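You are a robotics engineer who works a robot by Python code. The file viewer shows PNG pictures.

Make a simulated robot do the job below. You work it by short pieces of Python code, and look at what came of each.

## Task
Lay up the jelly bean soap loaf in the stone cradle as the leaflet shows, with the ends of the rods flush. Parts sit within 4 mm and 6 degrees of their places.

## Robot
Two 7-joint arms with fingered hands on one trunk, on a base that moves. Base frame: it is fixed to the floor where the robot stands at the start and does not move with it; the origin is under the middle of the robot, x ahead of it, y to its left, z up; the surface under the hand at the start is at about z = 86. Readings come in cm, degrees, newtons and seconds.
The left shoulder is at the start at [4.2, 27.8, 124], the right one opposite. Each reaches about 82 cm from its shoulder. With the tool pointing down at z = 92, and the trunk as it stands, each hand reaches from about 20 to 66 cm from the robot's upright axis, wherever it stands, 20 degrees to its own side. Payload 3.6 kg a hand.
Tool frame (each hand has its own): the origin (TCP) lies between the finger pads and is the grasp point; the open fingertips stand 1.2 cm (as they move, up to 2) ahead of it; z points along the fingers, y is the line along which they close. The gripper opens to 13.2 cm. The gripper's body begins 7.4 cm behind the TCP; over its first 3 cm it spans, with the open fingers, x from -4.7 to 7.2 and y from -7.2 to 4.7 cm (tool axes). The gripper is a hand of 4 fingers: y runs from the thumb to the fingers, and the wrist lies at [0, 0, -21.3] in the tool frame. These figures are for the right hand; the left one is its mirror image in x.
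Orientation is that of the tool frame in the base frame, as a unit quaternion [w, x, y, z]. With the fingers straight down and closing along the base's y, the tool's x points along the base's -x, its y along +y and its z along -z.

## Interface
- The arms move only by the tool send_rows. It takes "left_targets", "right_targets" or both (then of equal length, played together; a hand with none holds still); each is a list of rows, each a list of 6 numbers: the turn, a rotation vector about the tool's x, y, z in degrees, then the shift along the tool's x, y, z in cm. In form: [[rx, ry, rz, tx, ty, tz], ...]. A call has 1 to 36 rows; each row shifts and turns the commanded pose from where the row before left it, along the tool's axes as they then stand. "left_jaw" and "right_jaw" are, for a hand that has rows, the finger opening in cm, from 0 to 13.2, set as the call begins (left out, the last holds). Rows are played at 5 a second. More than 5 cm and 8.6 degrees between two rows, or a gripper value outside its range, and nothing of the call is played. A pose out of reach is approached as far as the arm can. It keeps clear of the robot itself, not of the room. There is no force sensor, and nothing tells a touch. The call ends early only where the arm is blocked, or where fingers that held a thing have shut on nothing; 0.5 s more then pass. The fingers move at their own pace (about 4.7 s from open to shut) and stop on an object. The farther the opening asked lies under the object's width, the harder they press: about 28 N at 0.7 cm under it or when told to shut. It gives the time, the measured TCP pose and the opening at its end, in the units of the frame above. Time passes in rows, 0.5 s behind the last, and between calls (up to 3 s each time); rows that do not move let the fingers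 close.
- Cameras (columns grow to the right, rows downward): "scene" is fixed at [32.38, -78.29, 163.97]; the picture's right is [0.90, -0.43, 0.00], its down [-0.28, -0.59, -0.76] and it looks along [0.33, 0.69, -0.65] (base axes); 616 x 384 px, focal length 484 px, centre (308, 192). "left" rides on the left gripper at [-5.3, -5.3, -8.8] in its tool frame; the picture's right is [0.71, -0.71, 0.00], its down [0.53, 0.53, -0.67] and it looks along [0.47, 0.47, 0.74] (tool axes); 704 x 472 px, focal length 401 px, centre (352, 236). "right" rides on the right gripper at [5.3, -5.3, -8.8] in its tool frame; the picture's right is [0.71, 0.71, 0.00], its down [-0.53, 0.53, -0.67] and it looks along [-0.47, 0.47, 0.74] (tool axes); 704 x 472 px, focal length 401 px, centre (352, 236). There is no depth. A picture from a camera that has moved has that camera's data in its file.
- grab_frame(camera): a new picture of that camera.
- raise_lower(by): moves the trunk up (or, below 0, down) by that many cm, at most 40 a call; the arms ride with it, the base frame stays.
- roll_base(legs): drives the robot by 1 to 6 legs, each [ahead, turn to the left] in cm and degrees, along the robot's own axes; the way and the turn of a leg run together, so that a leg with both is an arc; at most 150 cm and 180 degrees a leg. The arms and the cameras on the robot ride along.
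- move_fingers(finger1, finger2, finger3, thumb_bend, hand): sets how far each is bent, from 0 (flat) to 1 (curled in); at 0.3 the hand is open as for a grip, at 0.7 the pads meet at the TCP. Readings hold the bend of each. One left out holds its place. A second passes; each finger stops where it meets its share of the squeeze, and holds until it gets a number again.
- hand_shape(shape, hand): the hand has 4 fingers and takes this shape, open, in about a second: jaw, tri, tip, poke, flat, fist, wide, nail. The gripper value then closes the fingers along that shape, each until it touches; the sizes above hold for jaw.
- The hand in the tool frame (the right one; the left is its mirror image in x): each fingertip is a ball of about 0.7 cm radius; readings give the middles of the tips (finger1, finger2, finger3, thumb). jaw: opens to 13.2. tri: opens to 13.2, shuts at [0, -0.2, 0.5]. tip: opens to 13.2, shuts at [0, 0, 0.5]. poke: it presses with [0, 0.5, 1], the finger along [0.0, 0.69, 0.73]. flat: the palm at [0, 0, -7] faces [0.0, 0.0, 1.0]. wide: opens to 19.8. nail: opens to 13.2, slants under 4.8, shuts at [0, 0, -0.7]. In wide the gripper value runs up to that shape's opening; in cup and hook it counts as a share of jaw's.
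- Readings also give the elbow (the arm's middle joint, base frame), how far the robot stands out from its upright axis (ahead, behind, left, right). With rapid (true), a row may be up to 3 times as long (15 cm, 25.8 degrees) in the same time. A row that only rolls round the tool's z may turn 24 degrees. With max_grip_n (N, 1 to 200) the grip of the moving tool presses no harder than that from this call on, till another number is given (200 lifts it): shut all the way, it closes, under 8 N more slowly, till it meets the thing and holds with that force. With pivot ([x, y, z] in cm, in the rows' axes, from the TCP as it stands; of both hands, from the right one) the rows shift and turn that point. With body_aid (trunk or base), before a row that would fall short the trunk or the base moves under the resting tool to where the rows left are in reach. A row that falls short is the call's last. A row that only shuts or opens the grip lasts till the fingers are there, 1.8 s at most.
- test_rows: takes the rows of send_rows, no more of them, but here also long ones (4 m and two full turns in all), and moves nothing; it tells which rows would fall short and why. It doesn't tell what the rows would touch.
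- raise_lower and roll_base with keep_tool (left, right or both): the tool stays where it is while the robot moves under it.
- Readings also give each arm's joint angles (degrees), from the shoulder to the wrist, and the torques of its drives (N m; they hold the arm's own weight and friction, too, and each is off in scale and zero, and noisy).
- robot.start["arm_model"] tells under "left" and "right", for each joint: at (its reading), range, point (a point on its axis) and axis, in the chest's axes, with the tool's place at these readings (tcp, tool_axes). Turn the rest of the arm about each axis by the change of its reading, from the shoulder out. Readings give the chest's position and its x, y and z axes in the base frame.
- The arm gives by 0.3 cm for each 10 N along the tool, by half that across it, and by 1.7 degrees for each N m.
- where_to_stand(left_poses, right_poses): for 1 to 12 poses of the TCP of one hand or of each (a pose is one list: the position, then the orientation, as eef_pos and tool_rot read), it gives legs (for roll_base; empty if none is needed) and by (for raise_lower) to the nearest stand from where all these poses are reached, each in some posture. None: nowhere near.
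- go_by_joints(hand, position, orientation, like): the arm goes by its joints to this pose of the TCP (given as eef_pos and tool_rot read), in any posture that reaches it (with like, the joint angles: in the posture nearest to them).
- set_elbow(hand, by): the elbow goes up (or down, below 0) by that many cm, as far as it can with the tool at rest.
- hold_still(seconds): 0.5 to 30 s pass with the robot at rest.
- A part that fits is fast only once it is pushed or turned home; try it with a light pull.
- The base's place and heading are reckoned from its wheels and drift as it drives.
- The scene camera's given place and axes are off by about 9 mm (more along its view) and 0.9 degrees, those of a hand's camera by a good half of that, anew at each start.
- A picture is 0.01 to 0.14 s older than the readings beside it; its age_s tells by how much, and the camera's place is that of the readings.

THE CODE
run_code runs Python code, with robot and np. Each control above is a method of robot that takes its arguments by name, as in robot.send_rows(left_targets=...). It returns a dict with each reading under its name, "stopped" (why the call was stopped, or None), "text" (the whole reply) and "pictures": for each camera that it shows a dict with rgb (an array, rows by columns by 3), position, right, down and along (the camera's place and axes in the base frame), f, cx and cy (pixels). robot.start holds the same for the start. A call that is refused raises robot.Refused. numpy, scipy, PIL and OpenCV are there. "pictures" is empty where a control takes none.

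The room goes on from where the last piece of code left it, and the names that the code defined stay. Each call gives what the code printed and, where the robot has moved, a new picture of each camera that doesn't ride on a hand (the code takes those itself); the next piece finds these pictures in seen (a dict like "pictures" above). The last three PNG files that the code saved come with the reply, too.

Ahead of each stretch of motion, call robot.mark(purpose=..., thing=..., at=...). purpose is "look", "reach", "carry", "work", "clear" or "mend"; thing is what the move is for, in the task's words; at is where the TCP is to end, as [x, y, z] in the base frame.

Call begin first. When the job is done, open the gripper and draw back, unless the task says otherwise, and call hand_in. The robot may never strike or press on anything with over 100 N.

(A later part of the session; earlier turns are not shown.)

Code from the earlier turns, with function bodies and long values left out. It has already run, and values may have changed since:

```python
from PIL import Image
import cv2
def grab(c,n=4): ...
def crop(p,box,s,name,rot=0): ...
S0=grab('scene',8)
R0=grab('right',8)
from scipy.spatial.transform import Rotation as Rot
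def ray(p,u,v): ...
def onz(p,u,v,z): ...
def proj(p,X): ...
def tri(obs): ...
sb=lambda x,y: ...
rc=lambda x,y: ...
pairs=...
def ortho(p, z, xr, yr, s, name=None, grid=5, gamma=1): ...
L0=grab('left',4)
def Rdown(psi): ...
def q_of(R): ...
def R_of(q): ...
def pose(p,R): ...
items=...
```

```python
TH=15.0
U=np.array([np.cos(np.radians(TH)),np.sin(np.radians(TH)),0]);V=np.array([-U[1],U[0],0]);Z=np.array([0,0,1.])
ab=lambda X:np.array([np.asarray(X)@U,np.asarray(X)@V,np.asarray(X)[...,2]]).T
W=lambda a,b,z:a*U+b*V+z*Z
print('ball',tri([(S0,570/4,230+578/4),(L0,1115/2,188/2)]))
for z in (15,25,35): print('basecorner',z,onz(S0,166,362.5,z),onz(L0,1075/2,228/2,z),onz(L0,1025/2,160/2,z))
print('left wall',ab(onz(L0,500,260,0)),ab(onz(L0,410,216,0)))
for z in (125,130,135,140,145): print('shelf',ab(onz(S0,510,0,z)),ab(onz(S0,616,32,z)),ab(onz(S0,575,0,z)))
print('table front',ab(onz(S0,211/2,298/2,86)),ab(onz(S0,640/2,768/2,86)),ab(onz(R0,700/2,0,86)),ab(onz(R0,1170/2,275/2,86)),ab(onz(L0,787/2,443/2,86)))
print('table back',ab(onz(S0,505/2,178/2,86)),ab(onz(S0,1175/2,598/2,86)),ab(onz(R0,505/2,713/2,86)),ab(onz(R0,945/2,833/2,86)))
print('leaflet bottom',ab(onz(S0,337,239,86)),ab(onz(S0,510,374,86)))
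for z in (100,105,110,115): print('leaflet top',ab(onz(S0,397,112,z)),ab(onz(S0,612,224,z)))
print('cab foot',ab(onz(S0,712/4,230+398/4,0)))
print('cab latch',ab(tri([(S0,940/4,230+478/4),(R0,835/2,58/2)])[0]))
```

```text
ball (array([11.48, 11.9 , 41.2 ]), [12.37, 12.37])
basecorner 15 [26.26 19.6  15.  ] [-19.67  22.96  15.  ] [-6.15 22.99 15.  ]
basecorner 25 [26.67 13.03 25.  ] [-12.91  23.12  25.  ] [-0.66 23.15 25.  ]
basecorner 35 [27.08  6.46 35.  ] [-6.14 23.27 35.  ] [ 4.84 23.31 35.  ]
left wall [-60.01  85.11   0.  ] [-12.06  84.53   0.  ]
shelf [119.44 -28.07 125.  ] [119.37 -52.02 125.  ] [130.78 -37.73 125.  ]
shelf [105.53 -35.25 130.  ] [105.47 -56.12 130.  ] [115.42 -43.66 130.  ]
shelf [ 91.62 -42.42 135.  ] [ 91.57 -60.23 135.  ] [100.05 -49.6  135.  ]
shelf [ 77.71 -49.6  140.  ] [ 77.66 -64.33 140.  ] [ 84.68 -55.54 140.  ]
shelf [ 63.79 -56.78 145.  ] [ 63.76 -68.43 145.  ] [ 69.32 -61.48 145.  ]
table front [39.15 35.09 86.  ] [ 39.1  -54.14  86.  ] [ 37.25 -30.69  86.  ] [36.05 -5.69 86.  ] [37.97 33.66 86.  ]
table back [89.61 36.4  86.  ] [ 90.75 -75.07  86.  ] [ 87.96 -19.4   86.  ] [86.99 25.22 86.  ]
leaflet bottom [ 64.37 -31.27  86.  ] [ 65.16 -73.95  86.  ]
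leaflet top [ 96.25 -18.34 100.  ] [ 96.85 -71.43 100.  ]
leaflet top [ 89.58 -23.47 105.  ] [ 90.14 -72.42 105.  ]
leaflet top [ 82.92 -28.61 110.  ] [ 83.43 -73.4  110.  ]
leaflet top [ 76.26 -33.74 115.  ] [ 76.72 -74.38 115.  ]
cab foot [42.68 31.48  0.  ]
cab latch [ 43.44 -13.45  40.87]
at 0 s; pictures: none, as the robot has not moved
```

```python
AM=robot.start['arm_model']['right']
at=np.array(AM['at']);rng=np.array(AM['range']);pts=np.array(AM['point']);axs=np.array(AM['axis']);axs/=np.linalg.norm(axs,axis=1)[:,None]
def fk(q):
    R=np.eye(3);t=np.zeros(3);Ps=[];As=[]
    for i in range(7):
        Ps.append(R@pts[i]+t);As.append(R@axs[i])
        Ri=Rot.from_rotvec(axs[i]*np.radians(q[i]-at[i])).as_matrix()
        t=R@(pts[i]-Ri@pts[i])+t;R=R@Ri
    return R@np.array(AM['tcp'])+t,R@np.array(AM['tool_axes']).T,np.array(Ps),np.array(As)
def ikstep(q,p,R,n=15):
    mid=rng.mean(1);half=(rng[:,1]-rng[:,0])/2
    for k in range(n):
        t,Rt,Ps,As=fk(q)
        e=np.r_[(p-t)/30,Rot.from_matrix(R@Rt.T).as_rotvec()]
        J=np.vstack([np.cross(As,t-Ps).T/30,As.T])
        Ji=J.T@np.linalg.inv(J@J.T+1e-4*np.eye(6))
        g=-((q-mid)/half)**9*0.05
        q=np.clip(q+np.degrees(Ji@e+(np.eye(7)-Ji@J)@g*(k<5)),rng[:,0],rng[:,1])
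    return q,np.linalg.norm(e[:3])*30,Ps[3]
def simpath(h,d,way):
    Rb=Rot.from_euler('z',h,degrees=True);c=Rb.apply([d+.26,0,122.35])
    q=at.copy();t,Rt,_,_=fk(q);p0=Rb.apply(t)+c;ps0=h
    for nm,p1,ps1 in way:
        mx=0;dq=0
        for s in np.linspace(0,1,15)[1:]:
            qo=q
            q,e,el=ikstep(q,Rb.inv().apply(p0+(p1-p0)*s-c),(Rb.inv()*Rdown(ps0+(ps1-ps0)*s)).as_matrix());mx=max(mx,e);dq=max(dq,np.abs(q-qo).max())
        print(' ',nm,q.round(),'err %.1f dq %.0f'%(mx,dq),'elbow',ab(Rb.apply(el)+c).round())
        p0,ps0=p1,ps1
way=[('base',W(76,-7.5,88),60),('cr',W(53,-39,97),150),('red',W(75,-1,88),15),('crR',W(53,-33,90),105),('green',W(75,12,88),15),('crP',W(53,-46,90),105),('top',W(82.5,8,88.5),60),('cr',W(53,-39,97),60),('yb',W(62,13,88),105),('cr',W(53,-39,93),15)]
for h,d in [(60,8),(65,8),(70,8)]:
    print(h,d);simpath(h,d,way)
```

```text
60 8
  base [ 48.  85. -75.  79. -82.  62.  93.] err 0.0 dq 7 elbow [ 57. -24. 123.]
  cr [  42.  142. -112.  115.  -53.   33.  -48.] err 0.0 dq 13 elbow [ 36. -36. 141.]
  red [ 39.  74. -51.  79. -96.  75. 146.] err 0.0 dq 18 elbow [ 57. -22. 117.]
  crR [ 12. 128. -92. 121. -58.  12.  15.] err 0.0 dq 17 elbow [ 45. -33. 139.]
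  green [  47.   51.  -41.   62. -113.   87.  148.] err 0.0 dq 21 elbow [ 57. -11. 112.]
  crP [  34.  124. -125.   98.   -7.   24.  -48.] err 0.0 dq 24 elbow [ 44. -35. 137.]
  top [  57.   48.  -45.   32. -109.   82.   81.] err 0.0 dq 21 elbow [ 58.  -6. 115.]
  cr [  21.  139. -102.  115.  -29.   25.   24.] err 0.0 dq 21 elbow [ 40. -32. 143.]
  yb [-66. 147.  38.  92. -54.  34.  74.] err 13.6 dq 14 elbow [ 54. -13. 137.]
  cr [  22.  132. -106.  114.  -31.   20.   70.] err 10.1 dq 19 elbow [ 42. -34. 141.]
65 8
  base [ 43.  93. -77.  82. -77.  56.  91.] err 0.0 dq 7 elbow [ 57. -23. 125.]
  cr [  46.  146. -122.  112.  -48.   33.  -56.] err 0.0 dq 13 elbow [ 36. -34. 141.]
  red [ 23.  78. -35.  82. -98.  76. 145.] err 0.0 dq 18 elbow [ 57. -22. 117.]
  crR [  25.  129. -112.  119.  -41.   11.   -6.] err 0.0 dq 15 elbow [ 46. -30. 139.]
  green [-66. 147.  25.  66. -17.  41. 123.] err 17.7 dq 20 elbow [ 55.  -9. 136.]
  crP [  49.  127. -146.   93.   -0.   26.  -57.] err 13.5 dq 23 elbow [ 45. -33. 136.]
  top [  48.   58.  -40.   44. -107.   83.   85.] err 0.0 dq 19 elbow [ 59.  -8. 114.]
  cr [  26.  140. -115.  112.  -20.   26.   12.] err 0.0 dq 18 elbow [ 41. -30. 143.]
  yb [-66. 147.  33.  96. -55.  31.  75.] err 9.8 dq 15 elbow [ 55.  -9. 137.]
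  cr [  36.  135. -123.  110.  -27.   21.   62.] err 6.4 dq 17 elbow [ 42. -32. 140.]
70 8
  base [ 39. 100. -81.  84. -70.  50.  87.] err 0.0 dq 8 elbow [ 57. -21. 127.]
  cr [  47.  147. -131.  108.  -39.   32.  -67.] err 0.8 dq 15 elbow [ 38. -31. 141.]
  red [-66. 146.   6.  80.  -9.  32. 106.] err 10.0 dq 16 elbow [ 56.  -6. 136.]
  crR [  38.  133. -130.  115.  -28.   12.  -23.] err 7.1 dq 14 elbow [ 46. -28. 139.]
  green [-66. 147.  19.  70. -14.  39. 121.] err 14.7 dq 20 elbow [ 56.  -5. 136.]
  crP [  52.  127. -147.   90.   16.   30.  -72.] err 10.7 dq 22 elbow [ 47. -30. 136.]
  top [  37.   65.  -33.   52. -106.   83.   87.] err 0.0 dq 24 elbow [ 60.  -9. 114.]
  cr [  30.  141. -127.  108.   -9.   27.   -1.] err 0.0 dq 28 elbow [ 42. -27. 143.]
  yb [-66. 147.  26. 100. -55.  28.  76.] err 6.3 dq 16 elbow [ 56.  -4. 136.]
  cr [  47.  140. -138.  106.  -26.   24.   57.] err 2.8 dq 20 elbow [ 42. -30. 140.]
at 0 s; pictures: none, as the robot has not moved
```

```python
def rows_from(p0,R0_,poses):
    out=[]
    for p,R in poses:
        out.append([float(x) for x in np.r_[np.degrees((R0_.inv()*R).as_rotvec()),R0_.inv().apply(np.asarray(p)-p0)]])
        p0,R0_=np.asarray(p,float),R
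    return out
st=robot.start
def emu(h,pos,way):
    Rb=Rot.from_euler('z',h,degrees=True)
    ps=[(Rb.inv().apply(p-pos),Rb.inv()*Rdown(psi)) for n,p,psi in way]
    return robot.test_rows(right_targets=rows_from(np.array(st['right_eef_pos']),R_of(st['right_tool_rot']),ps))
way=[('base',W(76,-7.5,88),60),('cr',W(53,-39,97),150),('red',W(75,-1,88),15),('crP',W(53,-46,90),105),('top',W(82.5,8,88.5),60),('cr',W(53,-39,97),60),('green',W(75,12,88),15)]
for h,d in [(50,7),(55,7),(60,8),(65,8)]:
    r=emu(h,Rot.from_euler('z',h,degrees=True).apply([d,0,0]),way);print(h,d,{k:v for k,v in r.items() if k!='text'})
```

```text
50 7 {'stopped': None, 'right hand would fall short': 'row 5 (row 5: the arm is stretched; short by 4.6 cm and 3.0 degrees; another posture of the arm reaches the last pose; with body_aid the robot looks for a place from which the rows are in reach)', 'right fingertips at the last pose, as now bent (base frame)': [[55.3, -29.2, 87.6], [65.4, -27.4, 87.6], [67.1, -37.4, 87.6], [57.1, -39.3, 87.6]], 'pictures': {}}
55 7 {'stopped': None, 'right hand would fall short': 'row 5 (row 5: the arm is stretched; short by 2.0 cm and 1.0 degrees; another posture of the arm reaches the last pose; with body_aid the robot looks for a place from which the rows are in reach)', 'right fingertips at the last pose, as now bent (base frame)': [[52.6, -34.5, 87.6], [62.7, -33.6, 87.6], [63.6, -43.7, 87.6], [53.4, -44.7, 87.6]], 'pictures': {}}
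60 8 {'stopped': None, 'every row is in reach': '', 'right fingertips at the last pose, as now bent (base frame)': [[48.3, -39.5, 87.6], [58.5, -39.5, 87.6], [58.5, -49.7, 87.6], [48.3, -49.8, 87.6]], 'pictures': {}}
65 8 {'stopped': None, 'every row is in reach': '', 'right fingertips at the last pose, as now bent (base frame)': [[44.7, -44.3, 87.6], [54.8, -45.2, 87.6], [53.9, -55.3, 87.6], [43.7, -54.5, 87.6]], 'pictures': {}}
at 0 s; pictures: scene
```

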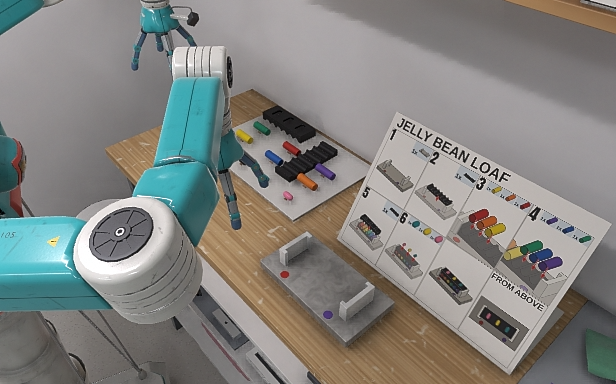

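```python
robot.mark(purpose='reach',thing='grooved bottom slab',at=[75,12,88])
st=robot.roll_base(legs=[[0,60]]);print(st['text'])
R1=grab('right');S1=grab('scene')
crop(R1,(0,0,704,472),2,'a.png');crop(S1,(0,0,616,384),2.3,'b.png')
```

```text
clock: 3.7
left_eef_pos: [1.38, 53.59, 112.96]
left_tool_rot: [-0.001, -0.503, 0.864, -0.001]
left_grip_width: 13.19
left_shape: jaw
left_bend: [0.3, 0.3, 0.3, 0.3]
left_fingertips: [[-7.24, 0.07, 0.55], [-0.04, 7.32, 0.5], [7.3, -0.06, 0.46], [-0.04, -7.33, 0.47]]
left_joint angles: [79.6, 66.3, -57.1, 97.0, -82.3, 102.5, -41.0]
left_joint torques: [13.03, 5.71, 5.44, -1.06, 0.08, -0.13, -0.01]
left_elbow: [-25.46, 45.11, 127.84]
right_eef_pos: [42.84, 26.57, 111.92]
right_tool_rot: [-0.002, -0.503, 0.865, -0.001]
right_grip_width: 13.2
right_shape: jaw
right_bend: [0.3, 0.3, 0.3, 0.3]
right_fingertips: [[7.17, -0.05, 0.42], [-0.02, 7.16, 0.47], [-7.2, -0.04, 0.57], [0.0, -7.31, 0.52]]
right_joint angles: [86.1, 55.2, -63.0, 103.3, -80.5, 98.6, 157.2]
right_joint torques: [16.52, 5.47, 7.2, -0.66, 0.12, 0.16, -0.01]
right_elbow: [57.97, 2.47, 128.35]
trunk travel left (down, up): [-50.0, 17.6]
robot x, y, heading: [4.38, -2.19, 60.3]
stands out: [55.3, 26.0, 56.4, 50.7]
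chest position: [4.42, -2.06, 122.33]
chest axes: [[0.4948, 0.8689, -0.0119], [-0.869, 0.4949, -0.0001], [0.0058, 0.0104, 0.9999]]
at 4 s; pictures: scene, a.png, b.png
```

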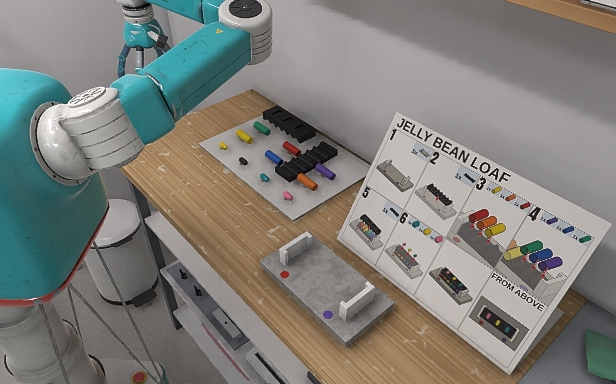

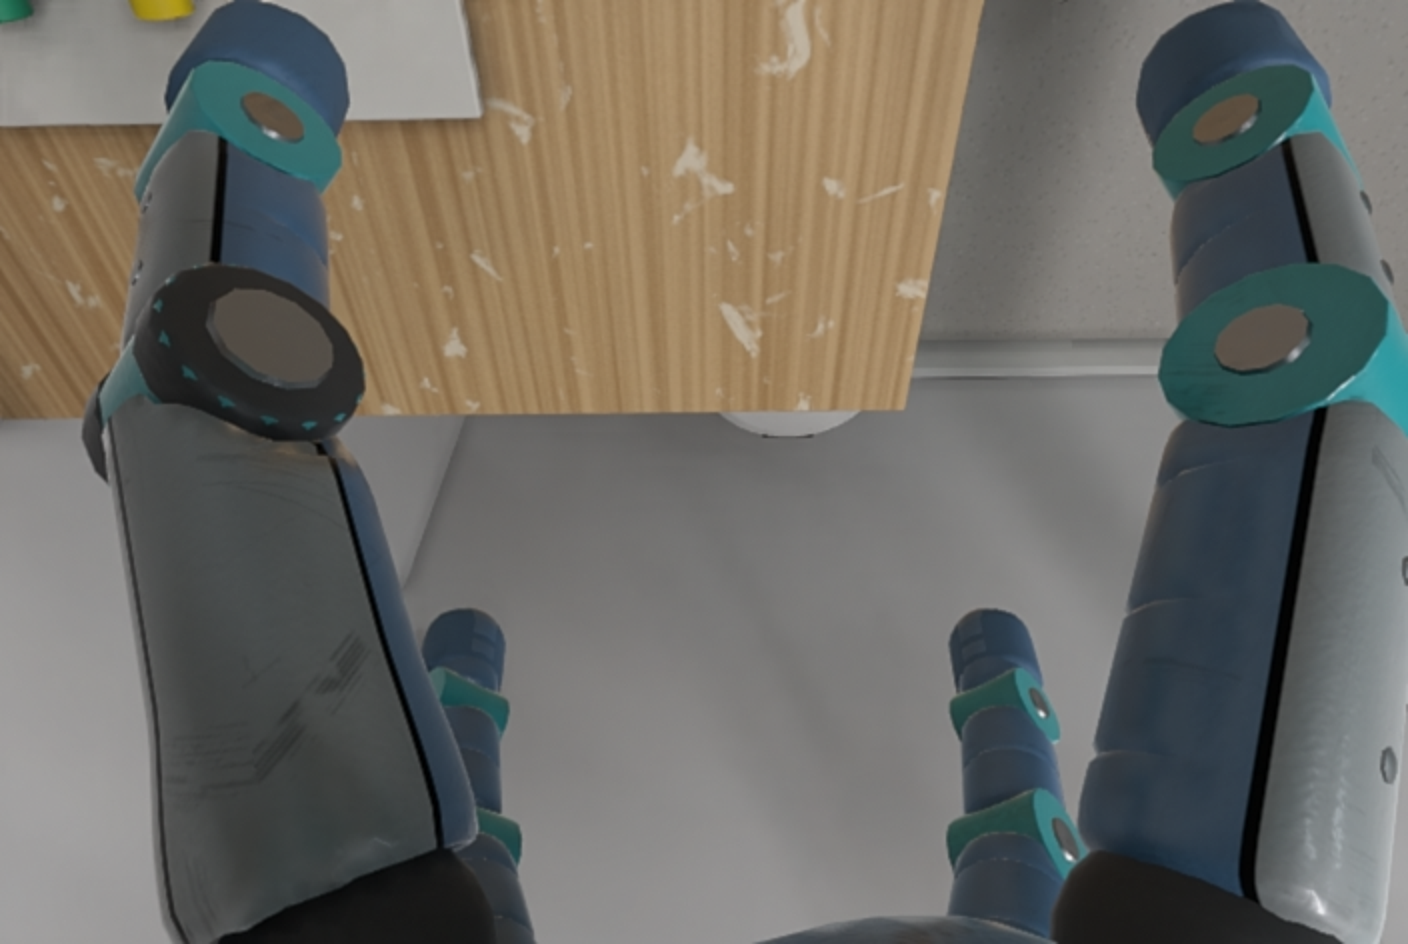

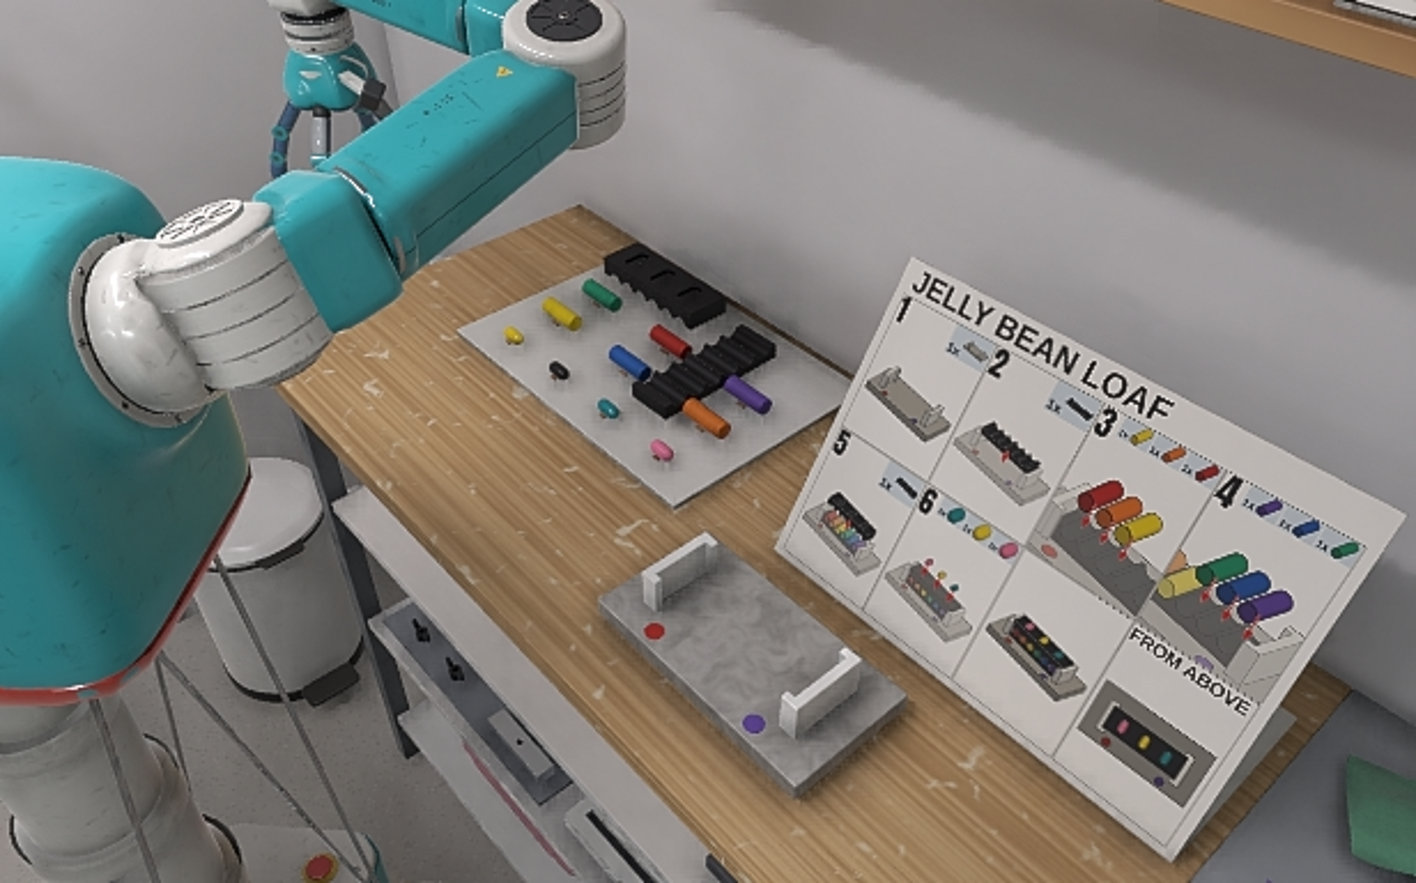

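```python
st=robot.roll_base(legs=[[9,0]])
def show(st,keys=('clock','stopped','right_eef_pos','right_tool_rot','right_grip_width','right_bend','right_fingertips','right_joint angles','right_elbow','robot x, y, heading','chest position')):
    for k in keys: print(k,st.get(k))
    R=R_of(st['right_tool_rot']); e=(R*Rdown(0).inv())
    print('ab',ab(np.array(st['right_eef_pos'])),'yaw,pitch,roll',e.as_euler('ZYX',degrees=True))
show(st)
R2=grab('right');S2=grab('scene',8)
crop(S2,(190,90,380,230),7,'b.png')
```

```text
clock 8.0
stopped stopped in leg 1: the robot was blocked (the scanner: something stands in the base's way); the commanded pose is now the measured one
right_eef_pos [46.04, 32.15, 111.94]
right_tool_rot [-0.001, -0.502, 0.865, 0.0]
right_grip_width 13.2
right_bend [0.3, 0.3, 0.3, 0.3]
right_fingertips [[7.17, -0.05, 0.42], [-0.02, 7.16, 0.47], [-7.2, -0.04, 0.57], [0.0, -7.31, 0.52]]
right_joint angles [86.1, 55.2, -63.1, 103.2, -80.5, 98.6, 157.1]
right_elbow [60.97, 7.89, 128.5]
robot x, y, heading [7.34, 3.55, 60.2]
chest position [7.58, 3.62, 122.3]
ab [ 52.79  19.14 111.94] yaw,pitch,roll [60.26  0.1   0.06]
at 8 s; pictures: scene, b.png
```

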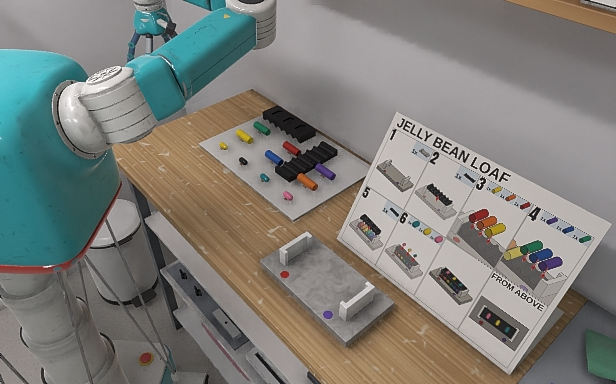

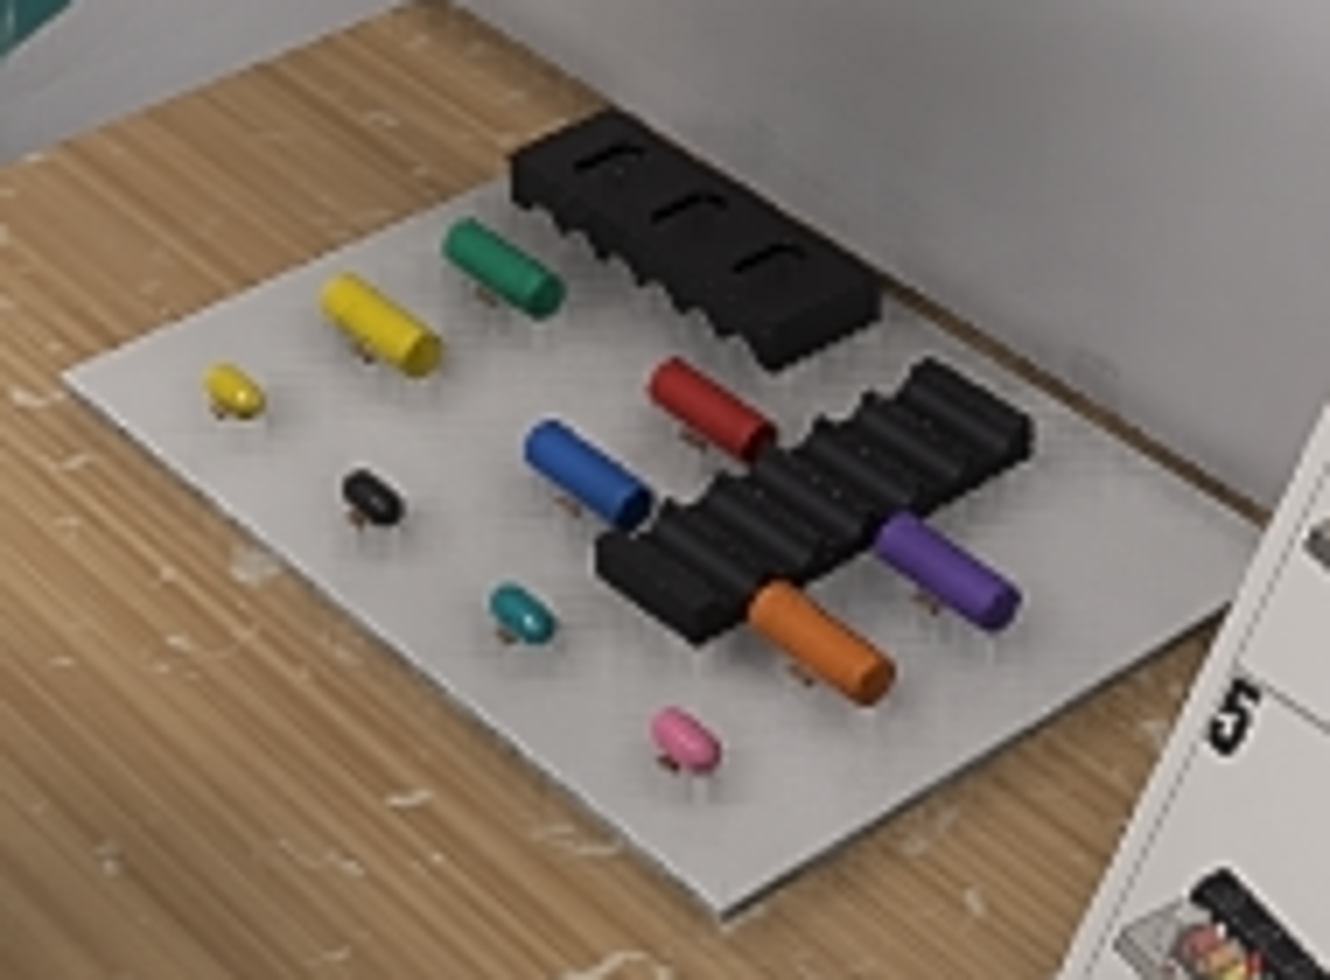

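```python
from scipy.spatial.transform import Slerp
from scipy.interpolate import BSpline
CMD=[np.array(st['right_eef_pos'],float),R_of(st['right_tool_rot'])]
LOG=[]
def path(p0,R0_,vias,R1_,v=3.5,w=7.5,rot=(0,1),ease=True,blend=4.):
    P=[np.array(p0,float)]+[np.array(x,float) for x in vias]
    pts_=[P[0]]
    for i in range(1,len(P)-1):
        a,b,c=P[i-1],P[i],P[i+1];la,lc=np.linalg.norm(b-a),np.linalg.norm(c-b)
        s=b+(a-b)/la*min(blend,la*.5);e=b+(c-b)/lc*min(blend,lc*.5)
        for t in np.linspace(0,1,12): pts_.append((1-t)**2*s+2*t*(1-t)*b+t*t*e)
    pts_.append(P[-1]);pts_=np.array(pts_)
    d=np.r_[0,np.cumsum(np.linalg.norm(np.diff(pts_,axis=0),axis=1)+1e-9)];L=d[-1]
    rv=(R0_.inv()*R1_).as_rotvec()
    for n in range(1,80):
        t=(np.arange(n)+.5)/n
        vel=np.minimum(1,np.minimum(t,1-t)/.25+.12) if ease else np.ones(n)
        s=np.cumsum(vel)/vel.sum()
        f=np.clip((s-rot[0])/(rot[1]-rot[0]),0,1)
        if np.diff(np.r_[0,s]).max()*L<=v and np.diff(np.r_[0,f]).max()*np.degrees(np.linalg.norm(rv))<=w: break
    return [(np.array([np.interp(si*L,d,pts_[:,k]) for k in range(3)]),R0_*Rot.from_rotvec(rv*fi)) for si,fi in zip(s,f)]
def meas(): return np.array(st['right_eef_pos'],float),R_of(st['right_tool_rot'])
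def brief():
    p,R=meas()
    print('t',st['clock'],'stop',st['stopped'],'| ab',ab(p),'ypr',(R*Rdown(0).inv()).as_euler('ZYX',degrees=True),'| meas-cmd',ab(p-CMD[0]),np.degrees((R*CMD[1].inv()).as_rotvec()),'| w',st['right_grip_width'])
    print('   q',st['right_joint angles'],'elbow',ab(np.array(st['right_elbow'])),'tq',st['right_joint torques'],'\n   tips',st['right_fingertips'],st['right_bend'])
def play(ps,**kw):
    global st
    for i in range(0,len(ps),36):
        ch=ps[i:i+36]
        st=robot.send_rows(right_targets=rows_from(CMD[0],CMD[1],ch),**kw)
        if st['stopped']:
            CMD[:]=meas();break
        CMD[:]=ch[-1]
    LOG.append((CMD[0].copy(),CMD[1],{k:v for k,v in st.items() if k!='pictures'}));brief()
    return st['stopped'] is None
def go(vias,R=None,v=3.5,w=7.5,rot=(0,1),ease=True,blend=4.,test=False,**kw):
    if np.ndim(vias)==1: vias=[vias]
    if R is None: R=CMD[1]
    elif np.isscalar(R): R=Rdown(R)
    ps=path(CMD[0],CMD[1],vias,R,v,w,rot,ease,blend)
    if test:
        r=robot.test_rows(right_targets=rows_from(CMD[0],CMD[1],ps[::-1][::(len(ps)+35)//36][::-1]));print(len(ps),r['text']);return
    return play(ps,**kw)
IM={'S':S2,'R0':R0,'R1':R1,'R2':R2}
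def snap(name,n=4,s=2,g=1,fn=None):
    p=grab('right',n);p['st']={k:v for k,v in st.items() if k!='pictures'};p['cmd']=(CMD[0].copy(),CMD[1]);IM[name]=p
    if s:
        q=dict(p);q['rgb']=(255*(p['rgb']/255.)**g).astype(np.uint8);crop(q,(0,0,704,472),s,fn or name+'.png')
    return p
go([W(64,4,108),W(76,-7.5,100),W(76,-7.5,88)],60,test=True)
go(W(65,4,105),60);snap('R3')
go(W(75.7,-7.5,97.5),60);snap('R4');
```

```text
18 every row is in reach
right fingertips at the last pose, as now bent (base frame): [[71.7, 6.1, 87.6], [69.1, 16.0, 87.6], [79.0, 18.6, 87.6], [81.7, 8.7, 87.6]]
t 10.5 stop None | ab [ 65.01   3.9  104.98] ypr [60.26  0.1   0.06] | meas-cmd [ 0.01 -0.1  -0.02] [-0.06  0.1   0.26] | w 13.2
   q [66.9, 83.0, -61.4, 109.4, -83.7, 88.2, 131.7] elbow [ 60.44 -24.61 126.91] tq [13.42, 7.46, 6.88, -0.83, 0.09, 0.21, -0.12] 
   tips [[7.17, -0.05, 0.42], [-0.02, 7.16, 0.47], [-7.2, -0.04, 0.57], [0.0, -7.31, 0.52]] [0.3, 0.3, 0.3, 0.3]
t 12.5 stop None | ab [75.64 -7.62 97.67] ypr [60.16  0.1   0.06] | meas-cmd [-0.06 -0.12  0.17] [-0.06  0.1   0.16] | w 13.2
   q [52.2, 91.1, -63.6, 92.0, -83.4, 75.2, 103.1] elbow [ 58.56 -29.9  125.82] tq [11.26, 9.25, 7.06, -0.57, 0.0, 0.2, -0.02] 
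   tips [[7.17, -0.05, 0.42], [-0.02, 7.16, 0.47], [-7.2, -0.04, 0.57], [0.0, -7.31, 0.52]] [0.3, 0.3, 0.3, 0.3]
at 12 s; pictures: scene, R3.png, R4.png
```

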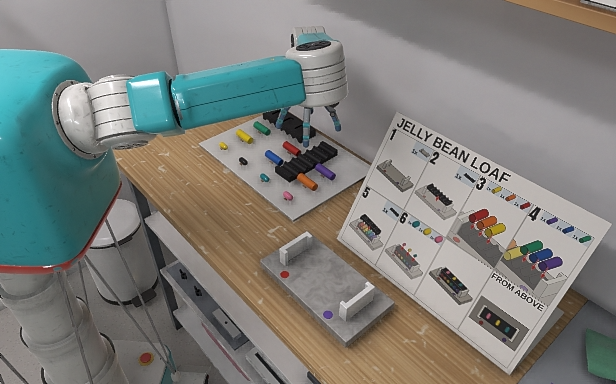

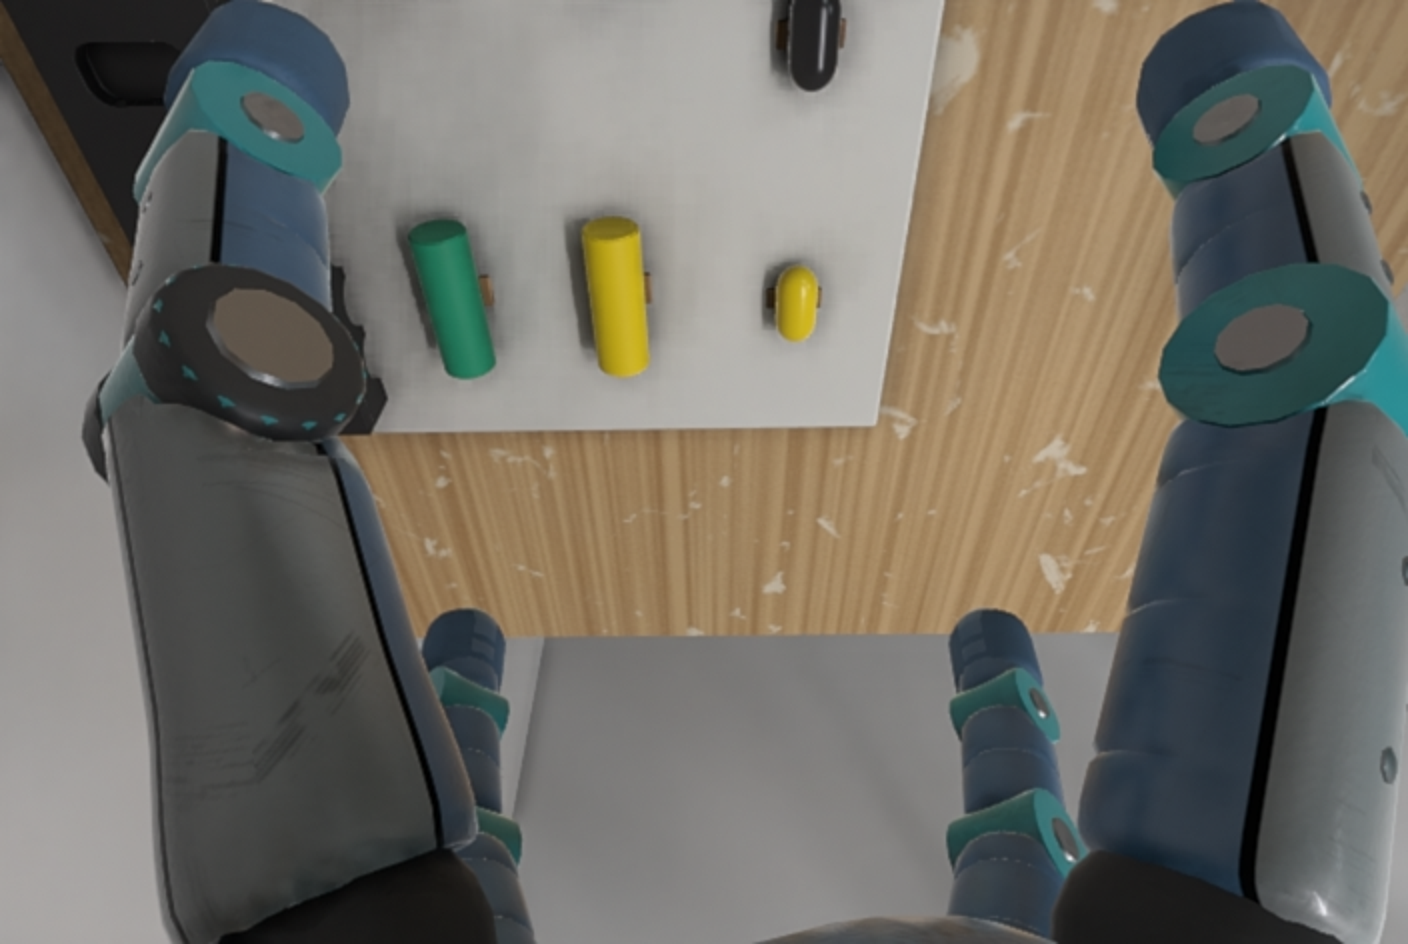

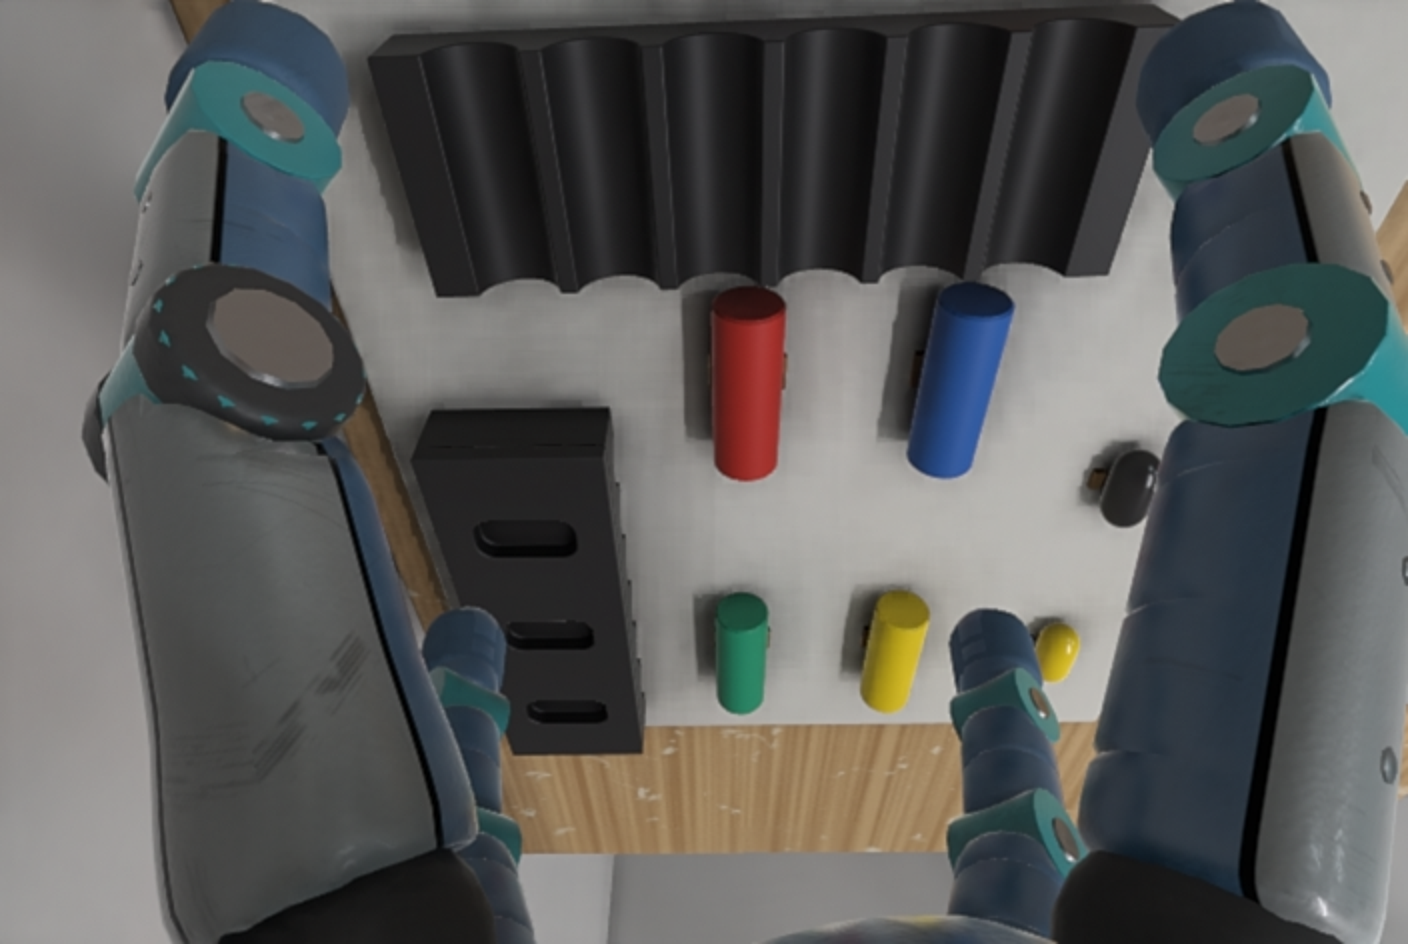

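```python
for k in ['R2','R3','R4']:
    p=IM[k];Rc=np.array([p['right'],p['down'],p['along']]).T
    if k=='R2': cp,cR=np.array([46.04,32.15,111.94]),R_of([-0.001,-0.502,0.865,0.0]);mp,mR=cp,cR
    else: cp,cR=p['cmd'];mp,mR=np.array(p['st']['right_eef_pos']),R_of(p['st']['right_tool_rot'])
    print(k,cR.inv().apply(p['position']-cp),mR.inv().apply(p['position']-mp));print(np.round(cR.inv().as_matrix()@Rc,4).T.tolist())
for i in range(4):
    r=robot.grab_frame(camera='right');print(r['pictures']['right']['position'],r['pictures']['right']['along'].tolist(),r.get('right_eef_pos'))
print(r.keys(),r['text'])
print(st['pictures'].keys())
S4=grab('scene');IM['S4']=S4
crop(S4,(260,80,360,170),10,'a.png')
q=dict(IM['R4']);q['rgb']=(255*(q['rgb']/255.)**.55).astype(np.uint8)
crop(q,(170,0,600,250),3.3,'b.png');crop(q,(190,190,400,400),6,'c.png')
```

```text
R2 [ 5.27 -5.35 -8.66] [ 5.27 -5.35 -8.66]
[[0.7067, 0.7075, -0.0006], [-0.5271, 0.5259, -0.6675], [-0.472, 0.4719, 0.7447]]
R3 [ 5.34 -5.35 -8.75] [ 5.31 -5.23 -8.77]
[[0.7112, 0.703, -0.0024], [-0.525, 0.5289, -0.6668], [-0.4675, 0.4755, 0.7452]]
R4 [ 5.45 -5.38 -8.71] [ 5.35 -5.32 -8.54]
[[0.7093, 0.7049, -0.0036], [-0.5272, 0.5271, -0.6664], [-0.468, 0.4746, 0.7455]]
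[ 77.     4.94 106.21] [-0.177, 0.6426, -0.7455] None
[ 77.     4.94 106.21] [-0.177, 0.6426, -0.7455] None
[ 77.     4.94 106.21] [-0.177, 0.6426, -0.7455] None
[ 77.     4.94 106.21] [-0.177, 0.6426, -0.7455] None
dict_keys(['stopped', 'text', 'taken', 'pictures']) taken
dict_keys([])
at 12 s; pictures: a.png, b.png, c.png
```

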